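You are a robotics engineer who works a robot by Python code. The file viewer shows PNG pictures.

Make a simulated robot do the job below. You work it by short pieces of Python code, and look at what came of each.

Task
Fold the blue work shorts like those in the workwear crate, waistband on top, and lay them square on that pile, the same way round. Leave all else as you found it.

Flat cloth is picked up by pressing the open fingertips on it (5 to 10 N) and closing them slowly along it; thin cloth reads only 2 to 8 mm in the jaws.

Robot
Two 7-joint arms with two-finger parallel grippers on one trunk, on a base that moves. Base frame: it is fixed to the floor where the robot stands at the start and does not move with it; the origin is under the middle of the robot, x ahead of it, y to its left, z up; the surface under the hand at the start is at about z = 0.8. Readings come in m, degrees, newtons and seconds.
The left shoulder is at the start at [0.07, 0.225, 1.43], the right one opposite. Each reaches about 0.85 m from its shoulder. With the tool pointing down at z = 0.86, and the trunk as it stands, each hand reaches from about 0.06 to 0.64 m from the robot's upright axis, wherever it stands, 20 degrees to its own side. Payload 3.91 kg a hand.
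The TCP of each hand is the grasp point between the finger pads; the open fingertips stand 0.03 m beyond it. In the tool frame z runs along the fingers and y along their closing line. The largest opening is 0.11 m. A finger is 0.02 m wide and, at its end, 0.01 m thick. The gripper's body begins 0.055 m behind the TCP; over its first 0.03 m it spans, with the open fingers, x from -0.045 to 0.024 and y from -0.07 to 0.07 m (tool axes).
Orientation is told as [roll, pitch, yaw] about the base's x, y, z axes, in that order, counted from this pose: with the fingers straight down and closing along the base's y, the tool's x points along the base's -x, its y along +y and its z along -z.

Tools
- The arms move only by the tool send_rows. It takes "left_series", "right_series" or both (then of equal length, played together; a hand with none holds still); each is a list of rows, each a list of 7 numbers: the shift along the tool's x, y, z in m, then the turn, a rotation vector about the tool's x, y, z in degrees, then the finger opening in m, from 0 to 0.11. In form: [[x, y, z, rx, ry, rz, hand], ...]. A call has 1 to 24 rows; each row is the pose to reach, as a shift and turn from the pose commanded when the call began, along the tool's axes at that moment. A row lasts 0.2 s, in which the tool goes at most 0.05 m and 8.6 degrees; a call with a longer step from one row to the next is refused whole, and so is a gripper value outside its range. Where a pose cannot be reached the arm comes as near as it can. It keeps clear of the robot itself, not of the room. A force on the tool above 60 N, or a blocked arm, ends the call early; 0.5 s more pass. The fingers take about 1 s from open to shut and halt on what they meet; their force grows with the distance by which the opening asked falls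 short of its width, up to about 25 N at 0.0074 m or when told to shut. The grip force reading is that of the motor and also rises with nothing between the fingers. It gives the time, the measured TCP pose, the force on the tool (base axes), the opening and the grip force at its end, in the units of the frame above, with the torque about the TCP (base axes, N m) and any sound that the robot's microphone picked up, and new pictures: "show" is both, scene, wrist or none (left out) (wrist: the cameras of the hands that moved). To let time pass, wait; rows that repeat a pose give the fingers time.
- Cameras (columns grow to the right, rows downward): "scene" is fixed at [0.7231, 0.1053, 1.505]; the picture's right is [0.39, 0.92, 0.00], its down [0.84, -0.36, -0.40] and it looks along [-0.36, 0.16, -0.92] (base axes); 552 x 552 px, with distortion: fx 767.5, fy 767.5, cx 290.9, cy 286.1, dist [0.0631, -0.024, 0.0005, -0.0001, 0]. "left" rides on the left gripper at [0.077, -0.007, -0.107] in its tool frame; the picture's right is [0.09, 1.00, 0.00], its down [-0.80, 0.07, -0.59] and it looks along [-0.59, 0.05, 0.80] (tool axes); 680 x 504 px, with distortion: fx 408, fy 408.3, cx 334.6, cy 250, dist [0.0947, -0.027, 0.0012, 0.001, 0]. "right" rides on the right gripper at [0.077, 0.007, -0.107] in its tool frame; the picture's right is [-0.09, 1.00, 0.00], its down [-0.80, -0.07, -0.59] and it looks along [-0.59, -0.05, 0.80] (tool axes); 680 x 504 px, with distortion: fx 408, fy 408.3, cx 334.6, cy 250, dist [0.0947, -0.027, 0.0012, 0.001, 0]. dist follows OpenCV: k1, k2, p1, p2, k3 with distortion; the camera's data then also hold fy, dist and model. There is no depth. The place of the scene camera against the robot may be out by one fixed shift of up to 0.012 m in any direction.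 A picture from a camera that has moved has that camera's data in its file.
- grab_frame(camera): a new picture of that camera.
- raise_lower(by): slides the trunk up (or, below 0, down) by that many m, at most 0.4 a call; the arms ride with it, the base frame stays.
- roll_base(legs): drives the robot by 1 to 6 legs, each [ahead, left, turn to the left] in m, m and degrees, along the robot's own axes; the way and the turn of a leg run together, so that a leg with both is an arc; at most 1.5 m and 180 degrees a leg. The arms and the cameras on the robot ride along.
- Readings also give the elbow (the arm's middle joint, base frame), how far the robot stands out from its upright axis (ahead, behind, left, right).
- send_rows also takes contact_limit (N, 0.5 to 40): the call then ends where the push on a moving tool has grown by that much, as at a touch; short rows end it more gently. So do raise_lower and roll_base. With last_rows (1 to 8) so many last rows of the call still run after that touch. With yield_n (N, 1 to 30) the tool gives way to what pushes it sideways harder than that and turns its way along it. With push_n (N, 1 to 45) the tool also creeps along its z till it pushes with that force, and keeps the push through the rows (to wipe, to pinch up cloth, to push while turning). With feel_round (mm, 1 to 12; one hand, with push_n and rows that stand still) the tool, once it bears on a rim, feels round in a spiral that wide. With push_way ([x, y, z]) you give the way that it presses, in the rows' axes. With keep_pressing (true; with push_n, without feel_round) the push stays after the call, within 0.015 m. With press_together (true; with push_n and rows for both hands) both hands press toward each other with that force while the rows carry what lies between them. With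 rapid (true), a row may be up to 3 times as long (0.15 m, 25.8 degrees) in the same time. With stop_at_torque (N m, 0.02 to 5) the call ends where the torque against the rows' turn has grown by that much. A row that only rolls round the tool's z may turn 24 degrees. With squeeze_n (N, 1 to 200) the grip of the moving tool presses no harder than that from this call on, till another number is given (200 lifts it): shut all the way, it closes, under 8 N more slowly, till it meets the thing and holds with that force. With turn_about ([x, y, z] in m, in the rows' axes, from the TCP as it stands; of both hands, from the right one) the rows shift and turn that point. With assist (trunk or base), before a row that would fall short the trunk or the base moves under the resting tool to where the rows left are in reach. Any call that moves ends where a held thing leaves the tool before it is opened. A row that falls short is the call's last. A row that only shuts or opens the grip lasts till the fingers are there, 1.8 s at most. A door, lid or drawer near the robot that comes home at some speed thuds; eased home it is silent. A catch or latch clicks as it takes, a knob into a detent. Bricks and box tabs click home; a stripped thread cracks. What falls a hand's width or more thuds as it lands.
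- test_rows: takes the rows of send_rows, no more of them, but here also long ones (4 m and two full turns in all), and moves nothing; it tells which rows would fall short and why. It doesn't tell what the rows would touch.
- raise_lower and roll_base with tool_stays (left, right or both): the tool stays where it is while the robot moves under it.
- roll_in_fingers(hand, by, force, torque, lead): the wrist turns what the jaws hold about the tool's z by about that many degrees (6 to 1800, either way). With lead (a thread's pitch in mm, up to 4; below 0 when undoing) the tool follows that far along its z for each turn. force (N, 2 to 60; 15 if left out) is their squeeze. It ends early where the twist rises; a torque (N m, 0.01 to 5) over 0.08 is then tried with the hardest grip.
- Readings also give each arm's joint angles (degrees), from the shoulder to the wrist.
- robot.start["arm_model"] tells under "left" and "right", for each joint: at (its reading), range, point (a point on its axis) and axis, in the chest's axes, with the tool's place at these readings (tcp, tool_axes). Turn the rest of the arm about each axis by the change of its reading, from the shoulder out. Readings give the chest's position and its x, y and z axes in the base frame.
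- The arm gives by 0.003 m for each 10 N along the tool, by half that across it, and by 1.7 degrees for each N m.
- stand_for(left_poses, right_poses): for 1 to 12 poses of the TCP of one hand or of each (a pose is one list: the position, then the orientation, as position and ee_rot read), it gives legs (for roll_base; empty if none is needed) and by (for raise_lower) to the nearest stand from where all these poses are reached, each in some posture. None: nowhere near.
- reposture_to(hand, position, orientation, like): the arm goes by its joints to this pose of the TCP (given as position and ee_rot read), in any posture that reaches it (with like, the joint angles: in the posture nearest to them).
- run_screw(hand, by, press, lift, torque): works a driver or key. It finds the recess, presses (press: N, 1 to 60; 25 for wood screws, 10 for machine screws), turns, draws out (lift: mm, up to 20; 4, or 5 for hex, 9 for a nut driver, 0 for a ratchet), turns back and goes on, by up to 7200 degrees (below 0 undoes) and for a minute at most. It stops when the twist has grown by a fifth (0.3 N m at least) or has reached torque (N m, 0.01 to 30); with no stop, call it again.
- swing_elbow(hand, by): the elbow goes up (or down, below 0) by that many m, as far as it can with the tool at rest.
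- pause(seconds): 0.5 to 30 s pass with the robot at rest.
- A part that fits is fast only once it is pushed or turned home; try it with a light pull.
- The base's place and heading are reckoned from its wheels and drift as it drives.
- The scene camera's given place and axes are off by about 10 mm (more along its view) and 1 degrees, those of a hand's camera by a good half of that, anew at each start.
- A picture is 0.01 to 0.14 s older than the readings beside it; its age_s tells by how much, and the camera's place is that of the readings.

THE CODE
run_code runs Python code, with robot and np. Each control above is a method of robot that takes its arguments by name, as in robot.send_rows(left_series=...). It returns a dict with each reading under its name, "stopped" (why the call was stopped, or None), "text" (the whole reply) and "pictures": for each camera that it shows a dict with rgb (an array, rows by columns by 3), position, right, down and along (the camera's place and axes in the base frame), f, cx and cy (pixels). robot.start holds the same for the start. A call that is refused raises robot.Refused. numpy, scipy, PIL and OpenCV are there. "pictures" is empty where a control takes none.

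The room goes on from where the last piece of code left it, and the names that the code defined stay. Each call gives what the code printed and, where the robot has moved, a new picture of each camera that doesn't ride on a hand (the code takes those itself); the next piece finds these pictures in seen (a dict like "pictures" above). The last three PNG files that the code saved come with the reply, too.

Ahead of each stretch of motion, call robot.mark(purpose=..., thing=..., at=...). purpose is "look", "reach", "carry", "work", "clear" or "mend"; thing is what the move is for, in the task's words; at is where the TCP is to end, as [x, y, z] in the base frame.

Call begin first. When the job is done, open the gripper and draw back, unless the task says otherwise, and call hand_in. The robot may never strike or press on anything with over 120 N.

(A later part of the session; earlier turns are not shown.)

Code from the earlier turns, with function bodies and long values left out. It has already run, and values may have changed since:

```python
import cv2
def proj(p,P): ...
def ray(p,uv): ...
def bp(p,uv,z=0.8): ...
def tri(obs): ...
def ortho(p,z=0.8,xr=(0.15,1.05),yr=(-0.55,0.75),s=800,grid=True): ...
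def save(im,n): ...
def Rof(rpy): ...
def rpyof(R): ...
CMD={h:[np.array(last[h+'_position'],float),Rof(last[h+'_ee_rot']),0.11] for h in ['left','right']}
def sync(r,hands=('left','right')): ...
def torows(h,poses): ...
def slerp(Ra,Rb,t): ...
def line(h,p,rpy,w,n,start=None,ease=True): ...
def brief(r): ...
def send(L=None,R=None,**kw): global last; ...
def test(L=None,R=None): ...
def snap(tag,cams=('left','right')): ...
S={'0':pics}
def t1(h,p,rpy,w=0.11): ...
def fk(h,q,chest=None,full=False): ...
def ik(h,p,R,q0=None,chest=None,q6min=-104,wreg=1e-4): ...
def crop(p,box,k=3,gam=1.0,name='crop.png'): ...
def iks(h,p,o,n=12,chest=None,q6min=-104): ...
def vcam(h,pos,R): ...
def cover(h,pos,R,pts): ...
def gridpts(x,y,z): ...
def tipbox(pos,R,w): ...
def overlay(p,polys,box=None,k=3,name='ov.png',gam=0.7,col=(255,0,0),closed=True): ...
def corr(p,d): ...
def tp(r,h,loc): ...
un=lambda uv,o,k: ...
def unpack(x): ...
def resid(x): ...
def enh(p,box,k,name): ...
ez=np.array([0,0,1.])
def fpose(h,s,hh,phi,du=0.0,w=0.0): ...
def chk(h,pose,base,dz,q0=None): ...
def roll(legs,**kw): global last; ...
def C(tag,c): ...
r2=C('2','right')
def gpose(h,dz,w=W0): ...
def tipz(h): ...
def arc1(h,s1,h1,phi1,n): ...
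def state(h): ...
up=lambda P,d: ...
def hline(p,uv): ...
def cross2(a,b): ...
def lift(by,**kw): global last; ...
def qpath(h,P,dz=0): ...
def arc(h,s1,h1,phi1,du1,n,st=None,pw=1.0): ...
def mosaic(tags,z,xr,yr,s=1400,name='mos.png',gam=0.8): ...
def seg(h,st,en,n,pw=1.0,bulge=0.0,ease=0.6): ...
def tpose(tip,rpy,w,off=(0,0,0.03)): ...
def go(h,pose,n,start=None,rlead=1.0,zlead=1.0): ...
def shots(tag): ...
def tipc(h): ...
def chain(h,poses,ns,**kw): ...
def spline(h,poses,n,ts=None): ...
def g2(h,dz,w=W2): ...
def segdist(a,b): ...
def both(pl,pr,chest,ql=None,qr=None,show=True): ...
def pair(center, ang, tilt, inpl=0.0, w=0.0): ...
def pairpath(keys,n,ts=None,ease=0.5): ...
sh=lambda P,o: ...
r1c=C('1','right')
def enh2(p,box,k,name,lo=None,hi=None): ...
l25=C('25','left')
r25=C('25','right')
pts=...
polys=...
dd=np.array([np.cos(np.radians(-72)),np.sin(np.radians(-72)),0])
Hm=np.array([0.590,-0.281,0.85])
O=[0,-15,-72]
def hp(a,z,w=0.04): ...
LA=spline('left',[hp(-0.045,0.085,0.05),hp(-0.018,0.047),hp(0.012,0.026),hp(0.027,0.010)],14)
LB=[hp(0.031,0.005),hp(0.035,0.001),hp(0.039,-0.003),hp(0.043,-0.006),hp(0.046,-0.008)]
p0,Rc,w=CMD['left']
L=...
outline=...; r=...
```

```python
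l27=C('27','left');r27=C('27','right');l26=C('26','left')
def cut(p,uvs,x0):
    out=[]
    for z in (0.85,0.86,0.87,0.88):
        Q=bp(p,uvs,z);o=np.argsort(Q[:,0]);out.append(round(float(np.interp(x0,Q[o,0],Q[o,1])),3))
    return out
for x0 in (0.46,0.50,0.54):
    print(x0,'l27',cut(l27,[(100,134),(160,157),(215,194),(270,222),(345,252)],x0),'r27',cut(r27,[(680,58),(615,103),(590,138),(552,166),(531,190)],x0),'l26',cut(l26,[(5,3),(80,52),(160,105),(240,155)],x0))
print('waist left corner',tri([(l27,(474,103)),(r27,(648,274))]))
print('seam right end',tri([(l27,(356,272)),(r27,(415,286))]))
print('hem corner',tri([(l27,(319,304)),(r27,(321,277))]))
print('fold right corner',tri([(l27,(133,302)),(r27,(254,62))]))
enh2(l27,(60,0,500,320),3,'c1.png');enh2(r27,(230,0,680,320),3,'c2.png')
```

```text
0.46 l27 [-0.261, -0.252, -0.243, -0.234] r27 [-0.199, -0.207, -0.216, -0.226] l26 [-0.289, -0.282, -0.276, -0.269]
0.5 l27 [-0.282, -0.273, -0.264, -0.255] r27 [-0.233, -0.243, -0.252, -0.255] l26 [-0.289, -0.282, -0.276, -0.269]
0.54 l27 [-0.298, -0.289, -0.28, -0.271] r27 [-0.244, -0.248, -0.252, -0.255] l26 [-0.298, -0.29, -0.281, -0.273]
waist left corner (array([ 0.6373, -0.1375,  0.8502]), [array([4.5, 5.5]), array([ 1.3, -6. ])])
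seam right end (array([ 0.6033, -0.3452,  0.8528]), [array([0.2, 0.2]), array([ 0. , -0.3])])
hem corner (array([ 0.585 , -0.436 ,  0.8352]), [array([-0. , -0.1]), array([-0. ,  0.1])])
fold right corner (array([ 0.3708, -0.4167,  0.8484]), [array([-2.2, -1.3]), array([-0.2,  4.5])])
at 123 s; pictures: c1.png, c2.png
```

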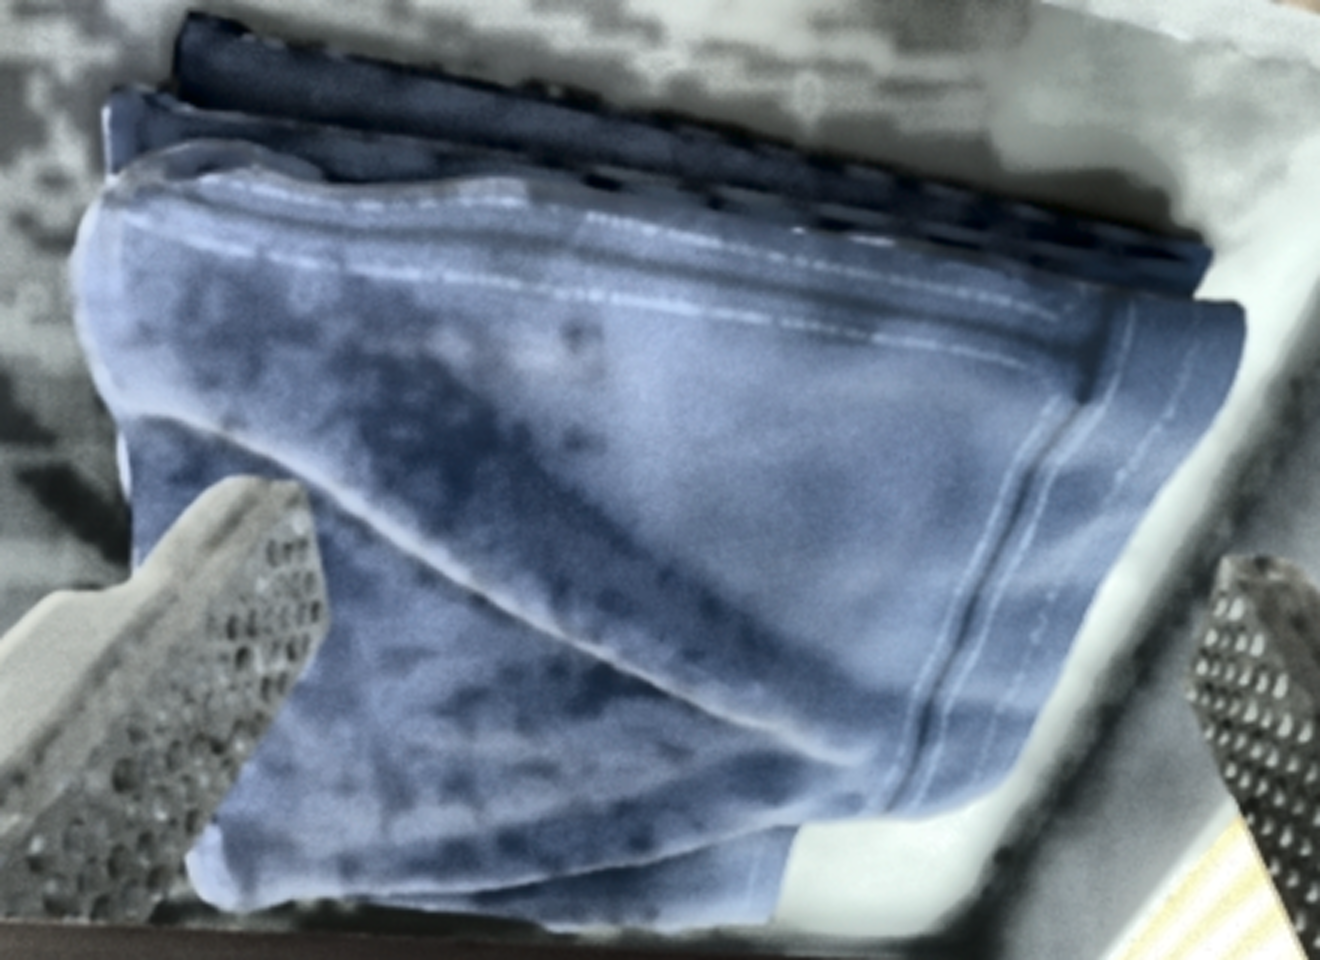

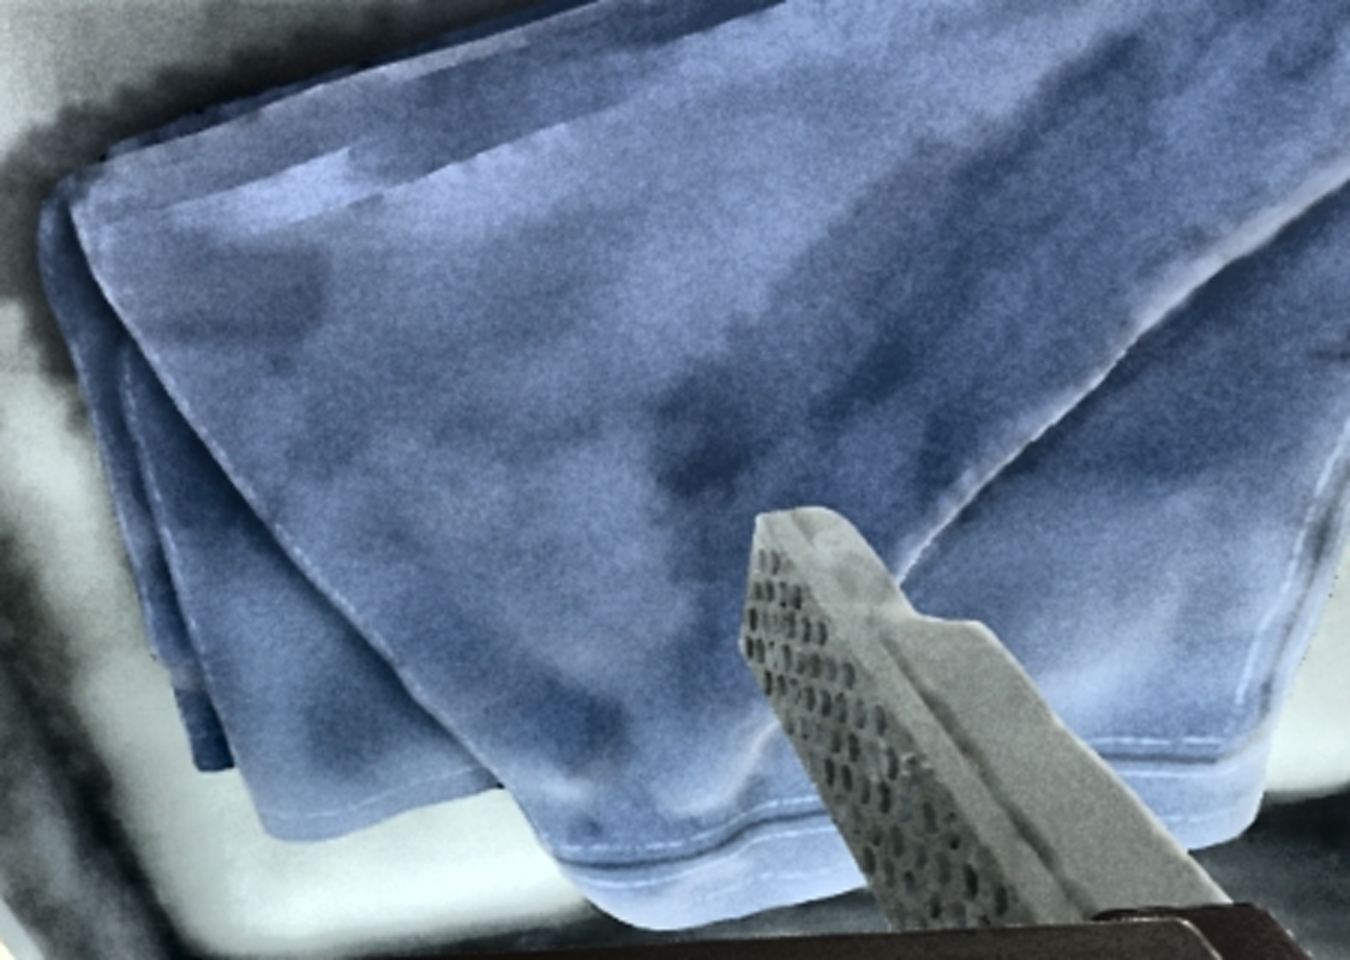

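```python
Rm=np.array([0.471,-0.238,0.0]);nn=np.array([0.46,0.89,0]);O=[0,-5,-117]
def rp(a,z): return tpose(Rm+nn*a+ez*z,O,0.11)
LA=spline('left',[rp(0.025,0.93),rp(0.0,0.885),rp(0.002,0.868)],12)
LB=[rp(0.004,0.862),rp(0.007,0.856),rp(0.009,0.851),rp(0.011,0.847),rp(0.012,0.845)]
qpath('left',LA)
r=test(LA+LB,None)
if 'short' not in r['text']:
    robot.mark(purpose='mend',thing='wrinkle in the top of the folded blue work shorts',at=[float(x) for x in LB[-1][0]])
    r=send(LA,None)
    if not r['stopped']:
        r=robot.send_rows(left_series=torows('left',LB),contact_limit=5);last=r;sync(r,['left']);brief(r)
    print(tipc('left'));shots('28')
    _=crop(S['28']['left'],(0,0,680,330),2,0.7,'left_28.png');_=crop(S['28']['right'],(0,0,680,330),2,0.7,'right_28.png')
```

```text
left 120,-71,-34 | 117,-75,-33 | 112,-78,-33 | 108,-81,-34 | 103,-82,-34 | 98,-82,-35 | 94,-81,-36 | 91,-78,-37 | 89,-76,-38 | 87,-73,-39 | 85,-70,-39 | 83,-68,-38
every row is in reach
stopped None clock 125.9
left [0.4729, -0.2336, 0.8971] [0.1, -5.2, -116.7] F [-1.7, -1.3, 2.9] w 0.11 g 0.1 q [46.6, 25.3, -88.0, 85.2, -63.9, -32.0, 22.8] el [0.385, 0.049, 1.25]
right [0.3806, -0.3688, 1.0149] [-0.1, -8.1, -10.0] F [-1.0, -0.1, 0.2] w 0.1094 g 0.0 q [-4.9, 33.2, -61.1, 127.6, 36.9, -94.7, 39.3] el [0.172, -0.662, 1.181]
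base [0.112, -0.2871, 0.0] chest [0.1172, -0.2881, 1.4418]
stopped None clock 127.4
left [0.4778, -0.2255, 0.8755] [0.1, -5.3, -116.7] F [-2.5, -1.9, 4.9] w 0.11 g 0.1 q [45.6, 25.1, -89.0, 81.1, -59.9, -30.7, 18.4] el [0.382, 0.047, 1.246]
right [0.3804, -0.369, 1.015] [-0.1, -8.1, -10.0] F [-1.1, 0.0, 0.4] w 0.1094 g 0.0 q [-5.0, 33.1, -61.0, 127.5, 36.9, -94.7, 39.3] el [0.172, -0.662, 1.181]
base [0.112, -0.2871, 0.0] chest [0.1168, -0.2884, 1.4418]
[ 0.4766 -0.228   0.8456]
at 128 s; pictures: scene, left_28.png, right_28.png
```

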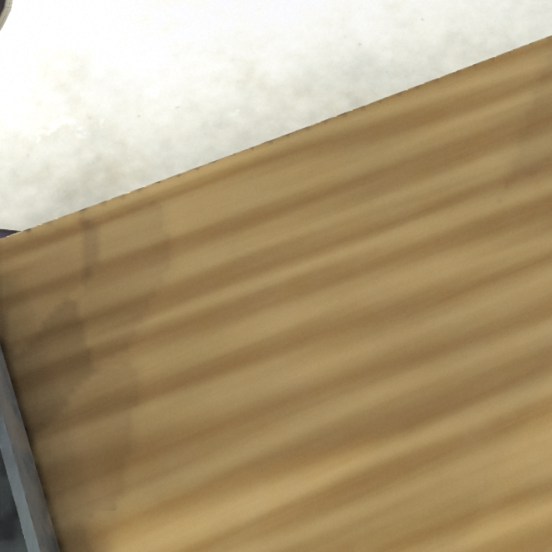

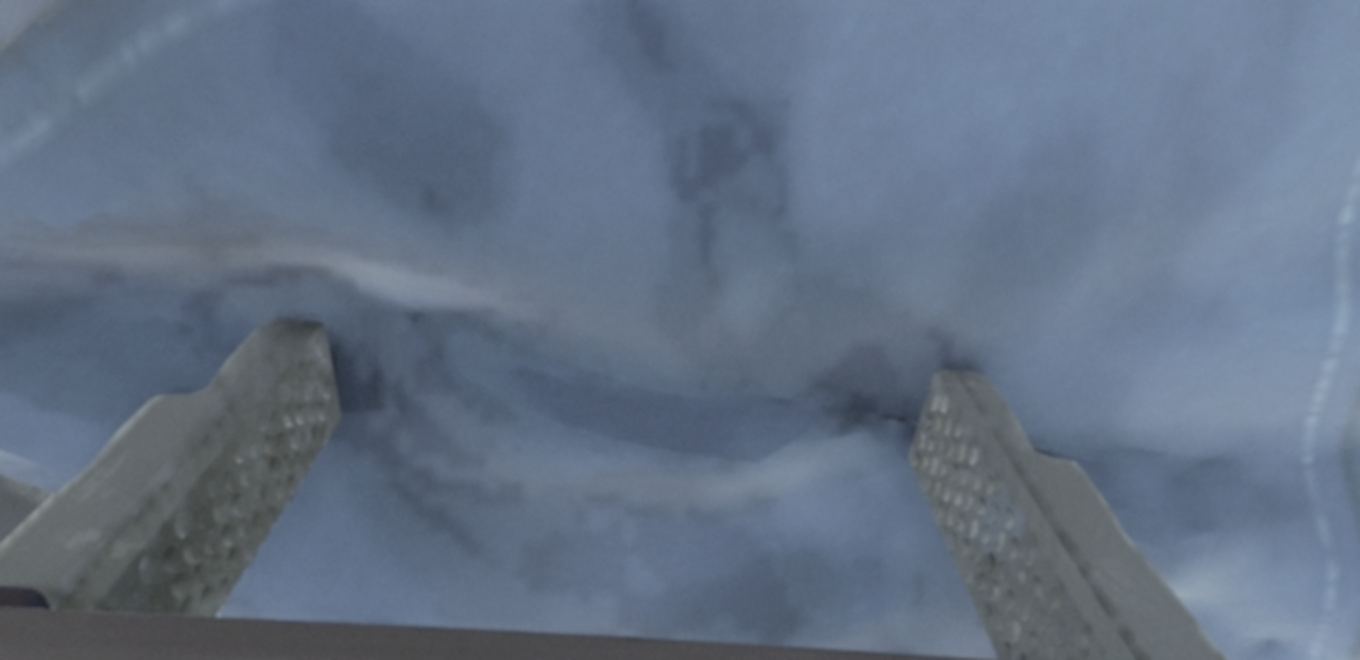

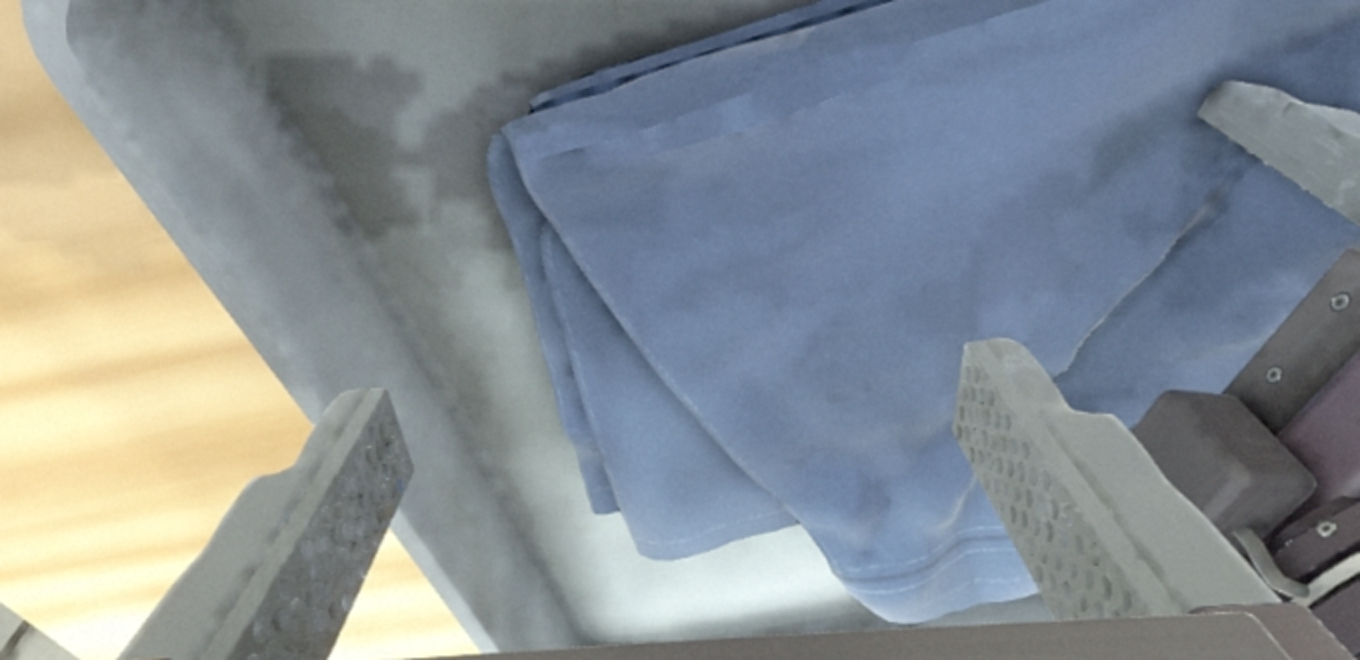

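```python
p0,Rc,w=CMD['left']
L=spline('left',[(p0+ez*0.035+nn*0.003,Rc,0.11),tpose([0.48,-0.18,0.955],[5,-9,-104],0.11),tpose([0.48,-0.11,1.01],[10,-12,-88],0.11)],11)
r=test(L,None)
def report(tag):
    _=crop(S[tag]['left'],(0,0,680,330),2,0.7,f'left_{tag}.png');_=crop(S[tag]['right'],(0,0,680,330),2,0.7,f'right_{tag}.png')
    a=mosaic([(tag,'left')],0.848,(0.30,0.74),(-0.52,-0.06),1600,gam=0.7);b=mosaic([(tag,'right')],0.848,(0.30,0.74),(-0.52,-0.06),1600,gam=0.7)
    for im in (a,b):
        q=np.c_[(-0.06-outline[:,1])*1600,(0.74-outline[:,0])*1600].round().astype(np.int32)
        cv2.polylines(im,[q[:6]],True,(255,0,0),1,cv2.LINE_AA);cv2.polylines(im,[q[5:]],False,(255,0,0),1,cv2.LINE_AA)
    save(np.hstack([a,b]),'mos.png')
if 'short' not in r['text']:
    robot.mark(purpose='clear',thing='folded blue work shorts on the pile',at=[float(x) for x in L[-1][0]])
    r=send(L,None);shots('29');report('29')
```

```text
every row is in reach
stopped None clock 130.2
left [0.4741, -0.103, 1.039] [10.2, -11.7, -88.2] F [1.2, -2.1, 1.9] w 0.11 g 0.0 q [44.3, 64.3, -72.0, 123.5, -61.9, -29.3, 47.4] el [0.288, 0.2, 1.341]
right [0.3803, -0.3678, 1.0151] [-0.2, -8.1, -10.0] F [-1.7, 0.2, 0.0] w 0.1094 g 0.0 q [-5.0, 33.0, -60.9, 127.5, 36.9, -94.7, 39.2] el [0.172, -0.662, 1.181]
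base [0.112, -0.2871, 0.0] chest [0.1163, -0.2867, 1.4418]
at 130 s; pictures: scene, left_29.png, right_29.png, mos.png
```

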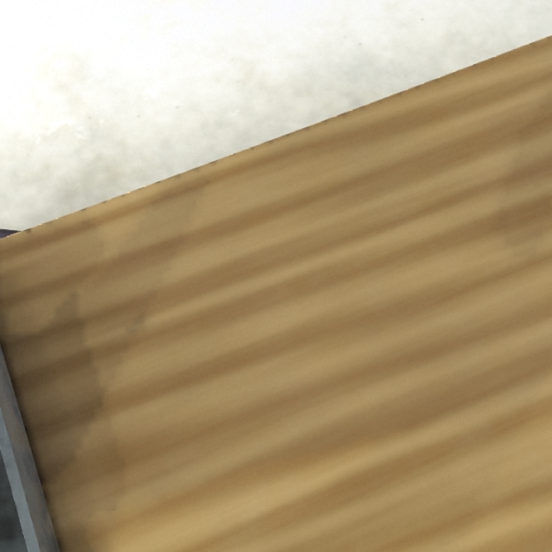

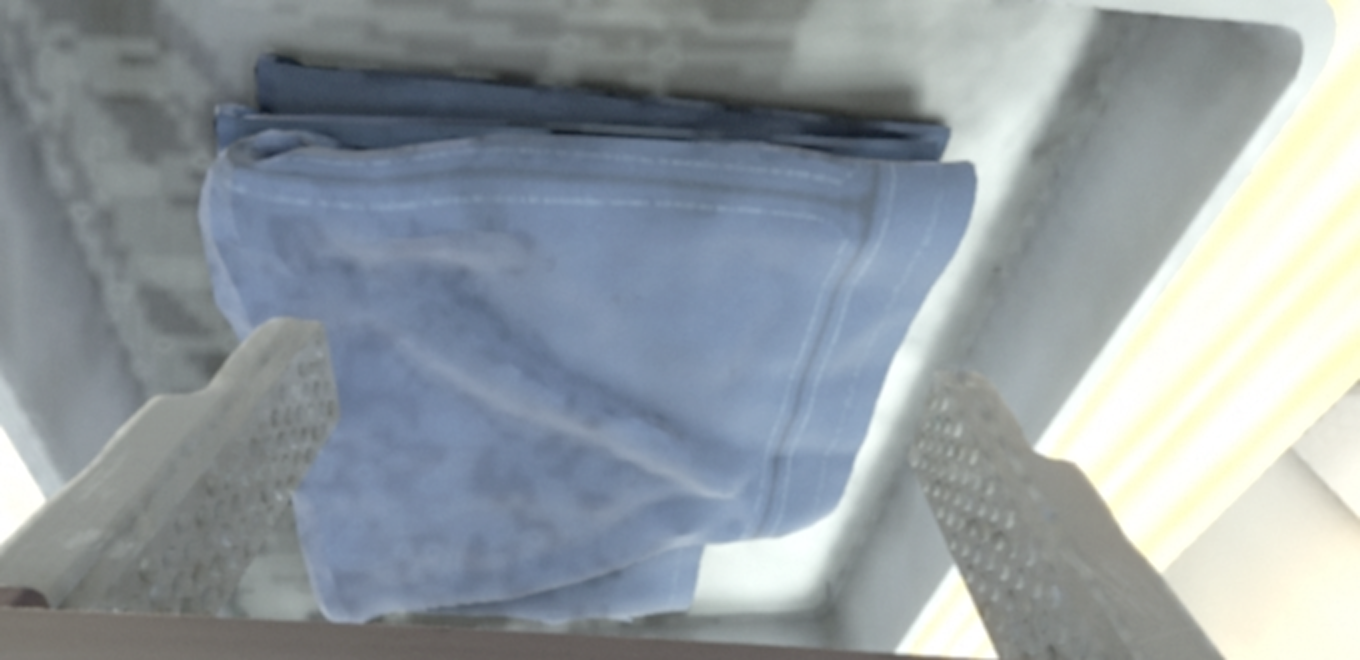

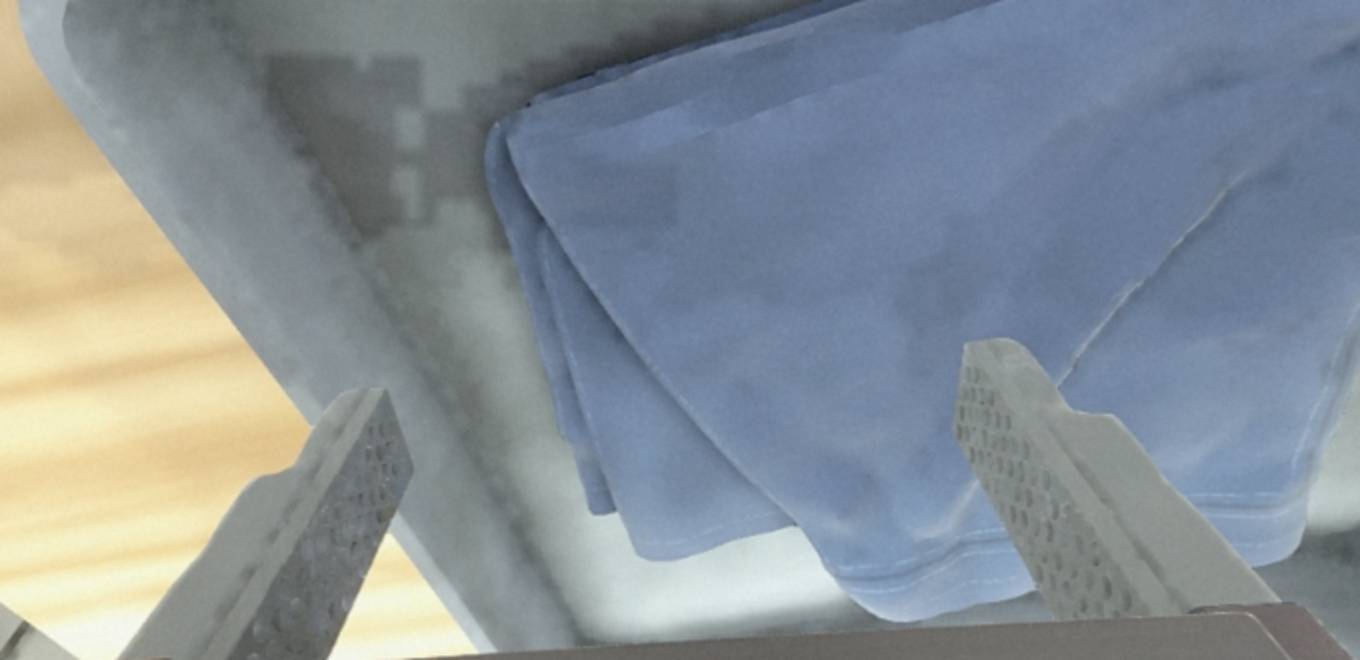

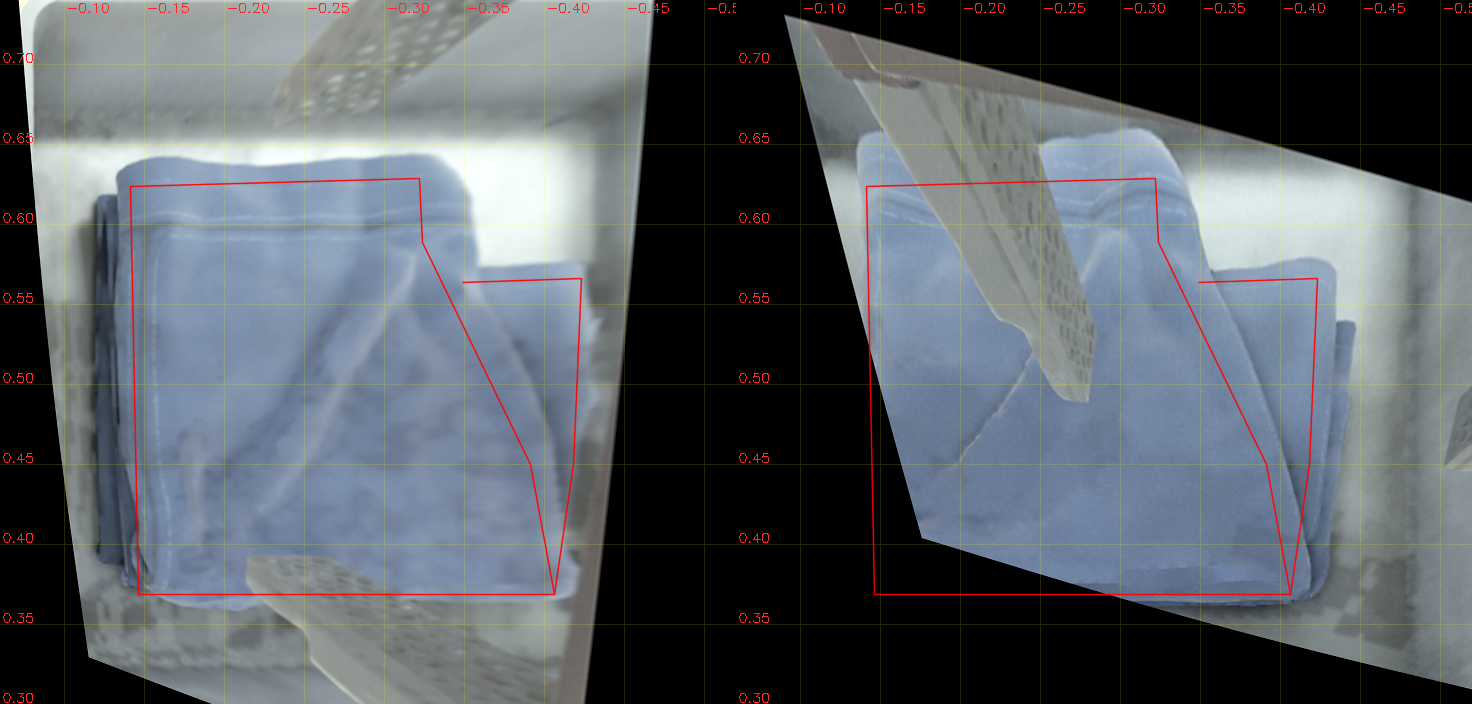

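```python
shots('30')
l30=C('30','left');r30=C('30','right')
print('cloth change between last two looks',np.abs(S['30']['right']['rgb'][:320].astype(float)-S['29']['right']['rgb'][:320]).mean())
print('pile near-left corner now',bp(l30,[(109,54)],0.828)[0].round(3),'before',bp(r2,[(45,213)],0.828)[0].round(3))
print('lowest pair hem corner now',bp(r30,[(296,257)],0.812)[0].round(3),'before',bp(r1c,[(257,277)],0.812)[0].round(3))
a=crop(S['1']['scene'],(0,320,110,552),3,0.7,'t.png');b=crop(S['30']['scene'],(0,320,110,552),3,0.7,'t.png');save(np.hstack([a,b]),'t.png')
print('fingertips above the cloth',tipc('left')[2]-0.86,tipc('right')[2]-0.86)
```

```text
cloth change between last two looks 10.542199754901961
pile near-left corner now [ 0.37  -0.147  0.828] before [ 0.373 -0.144  0.828]
lowest pair hem corner now [ 0.572 -0.46   0.812] before [ 0.561 -0.443  0.812]
fingertips above the cloth 0.1501 0.12540000000000007
at 130 s; pictures: left_30.png, right_30.png, t.png
```

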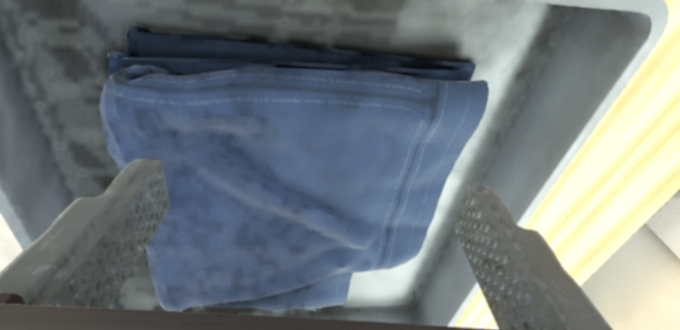

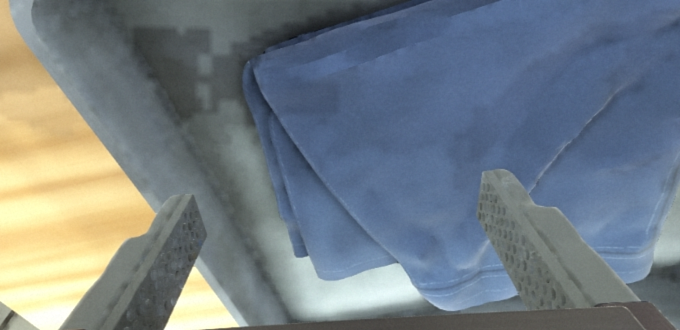

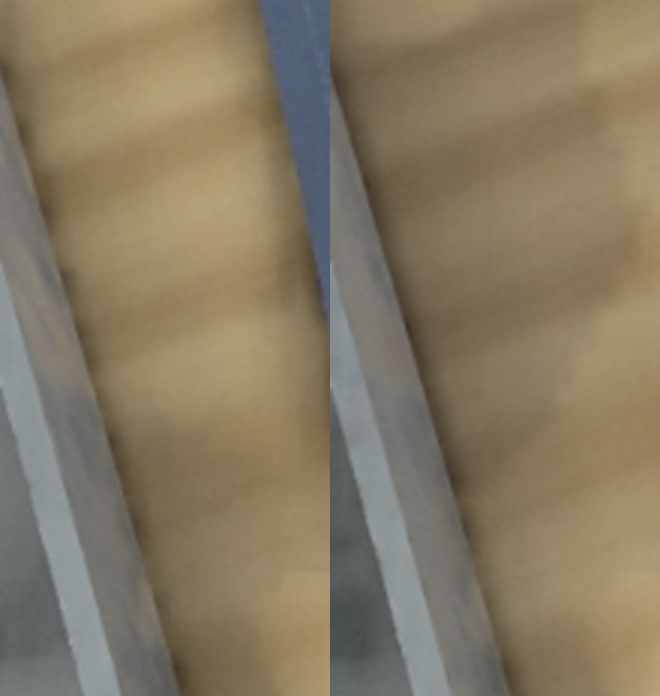

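Request:
hand_in()

```text
Handed in.
```

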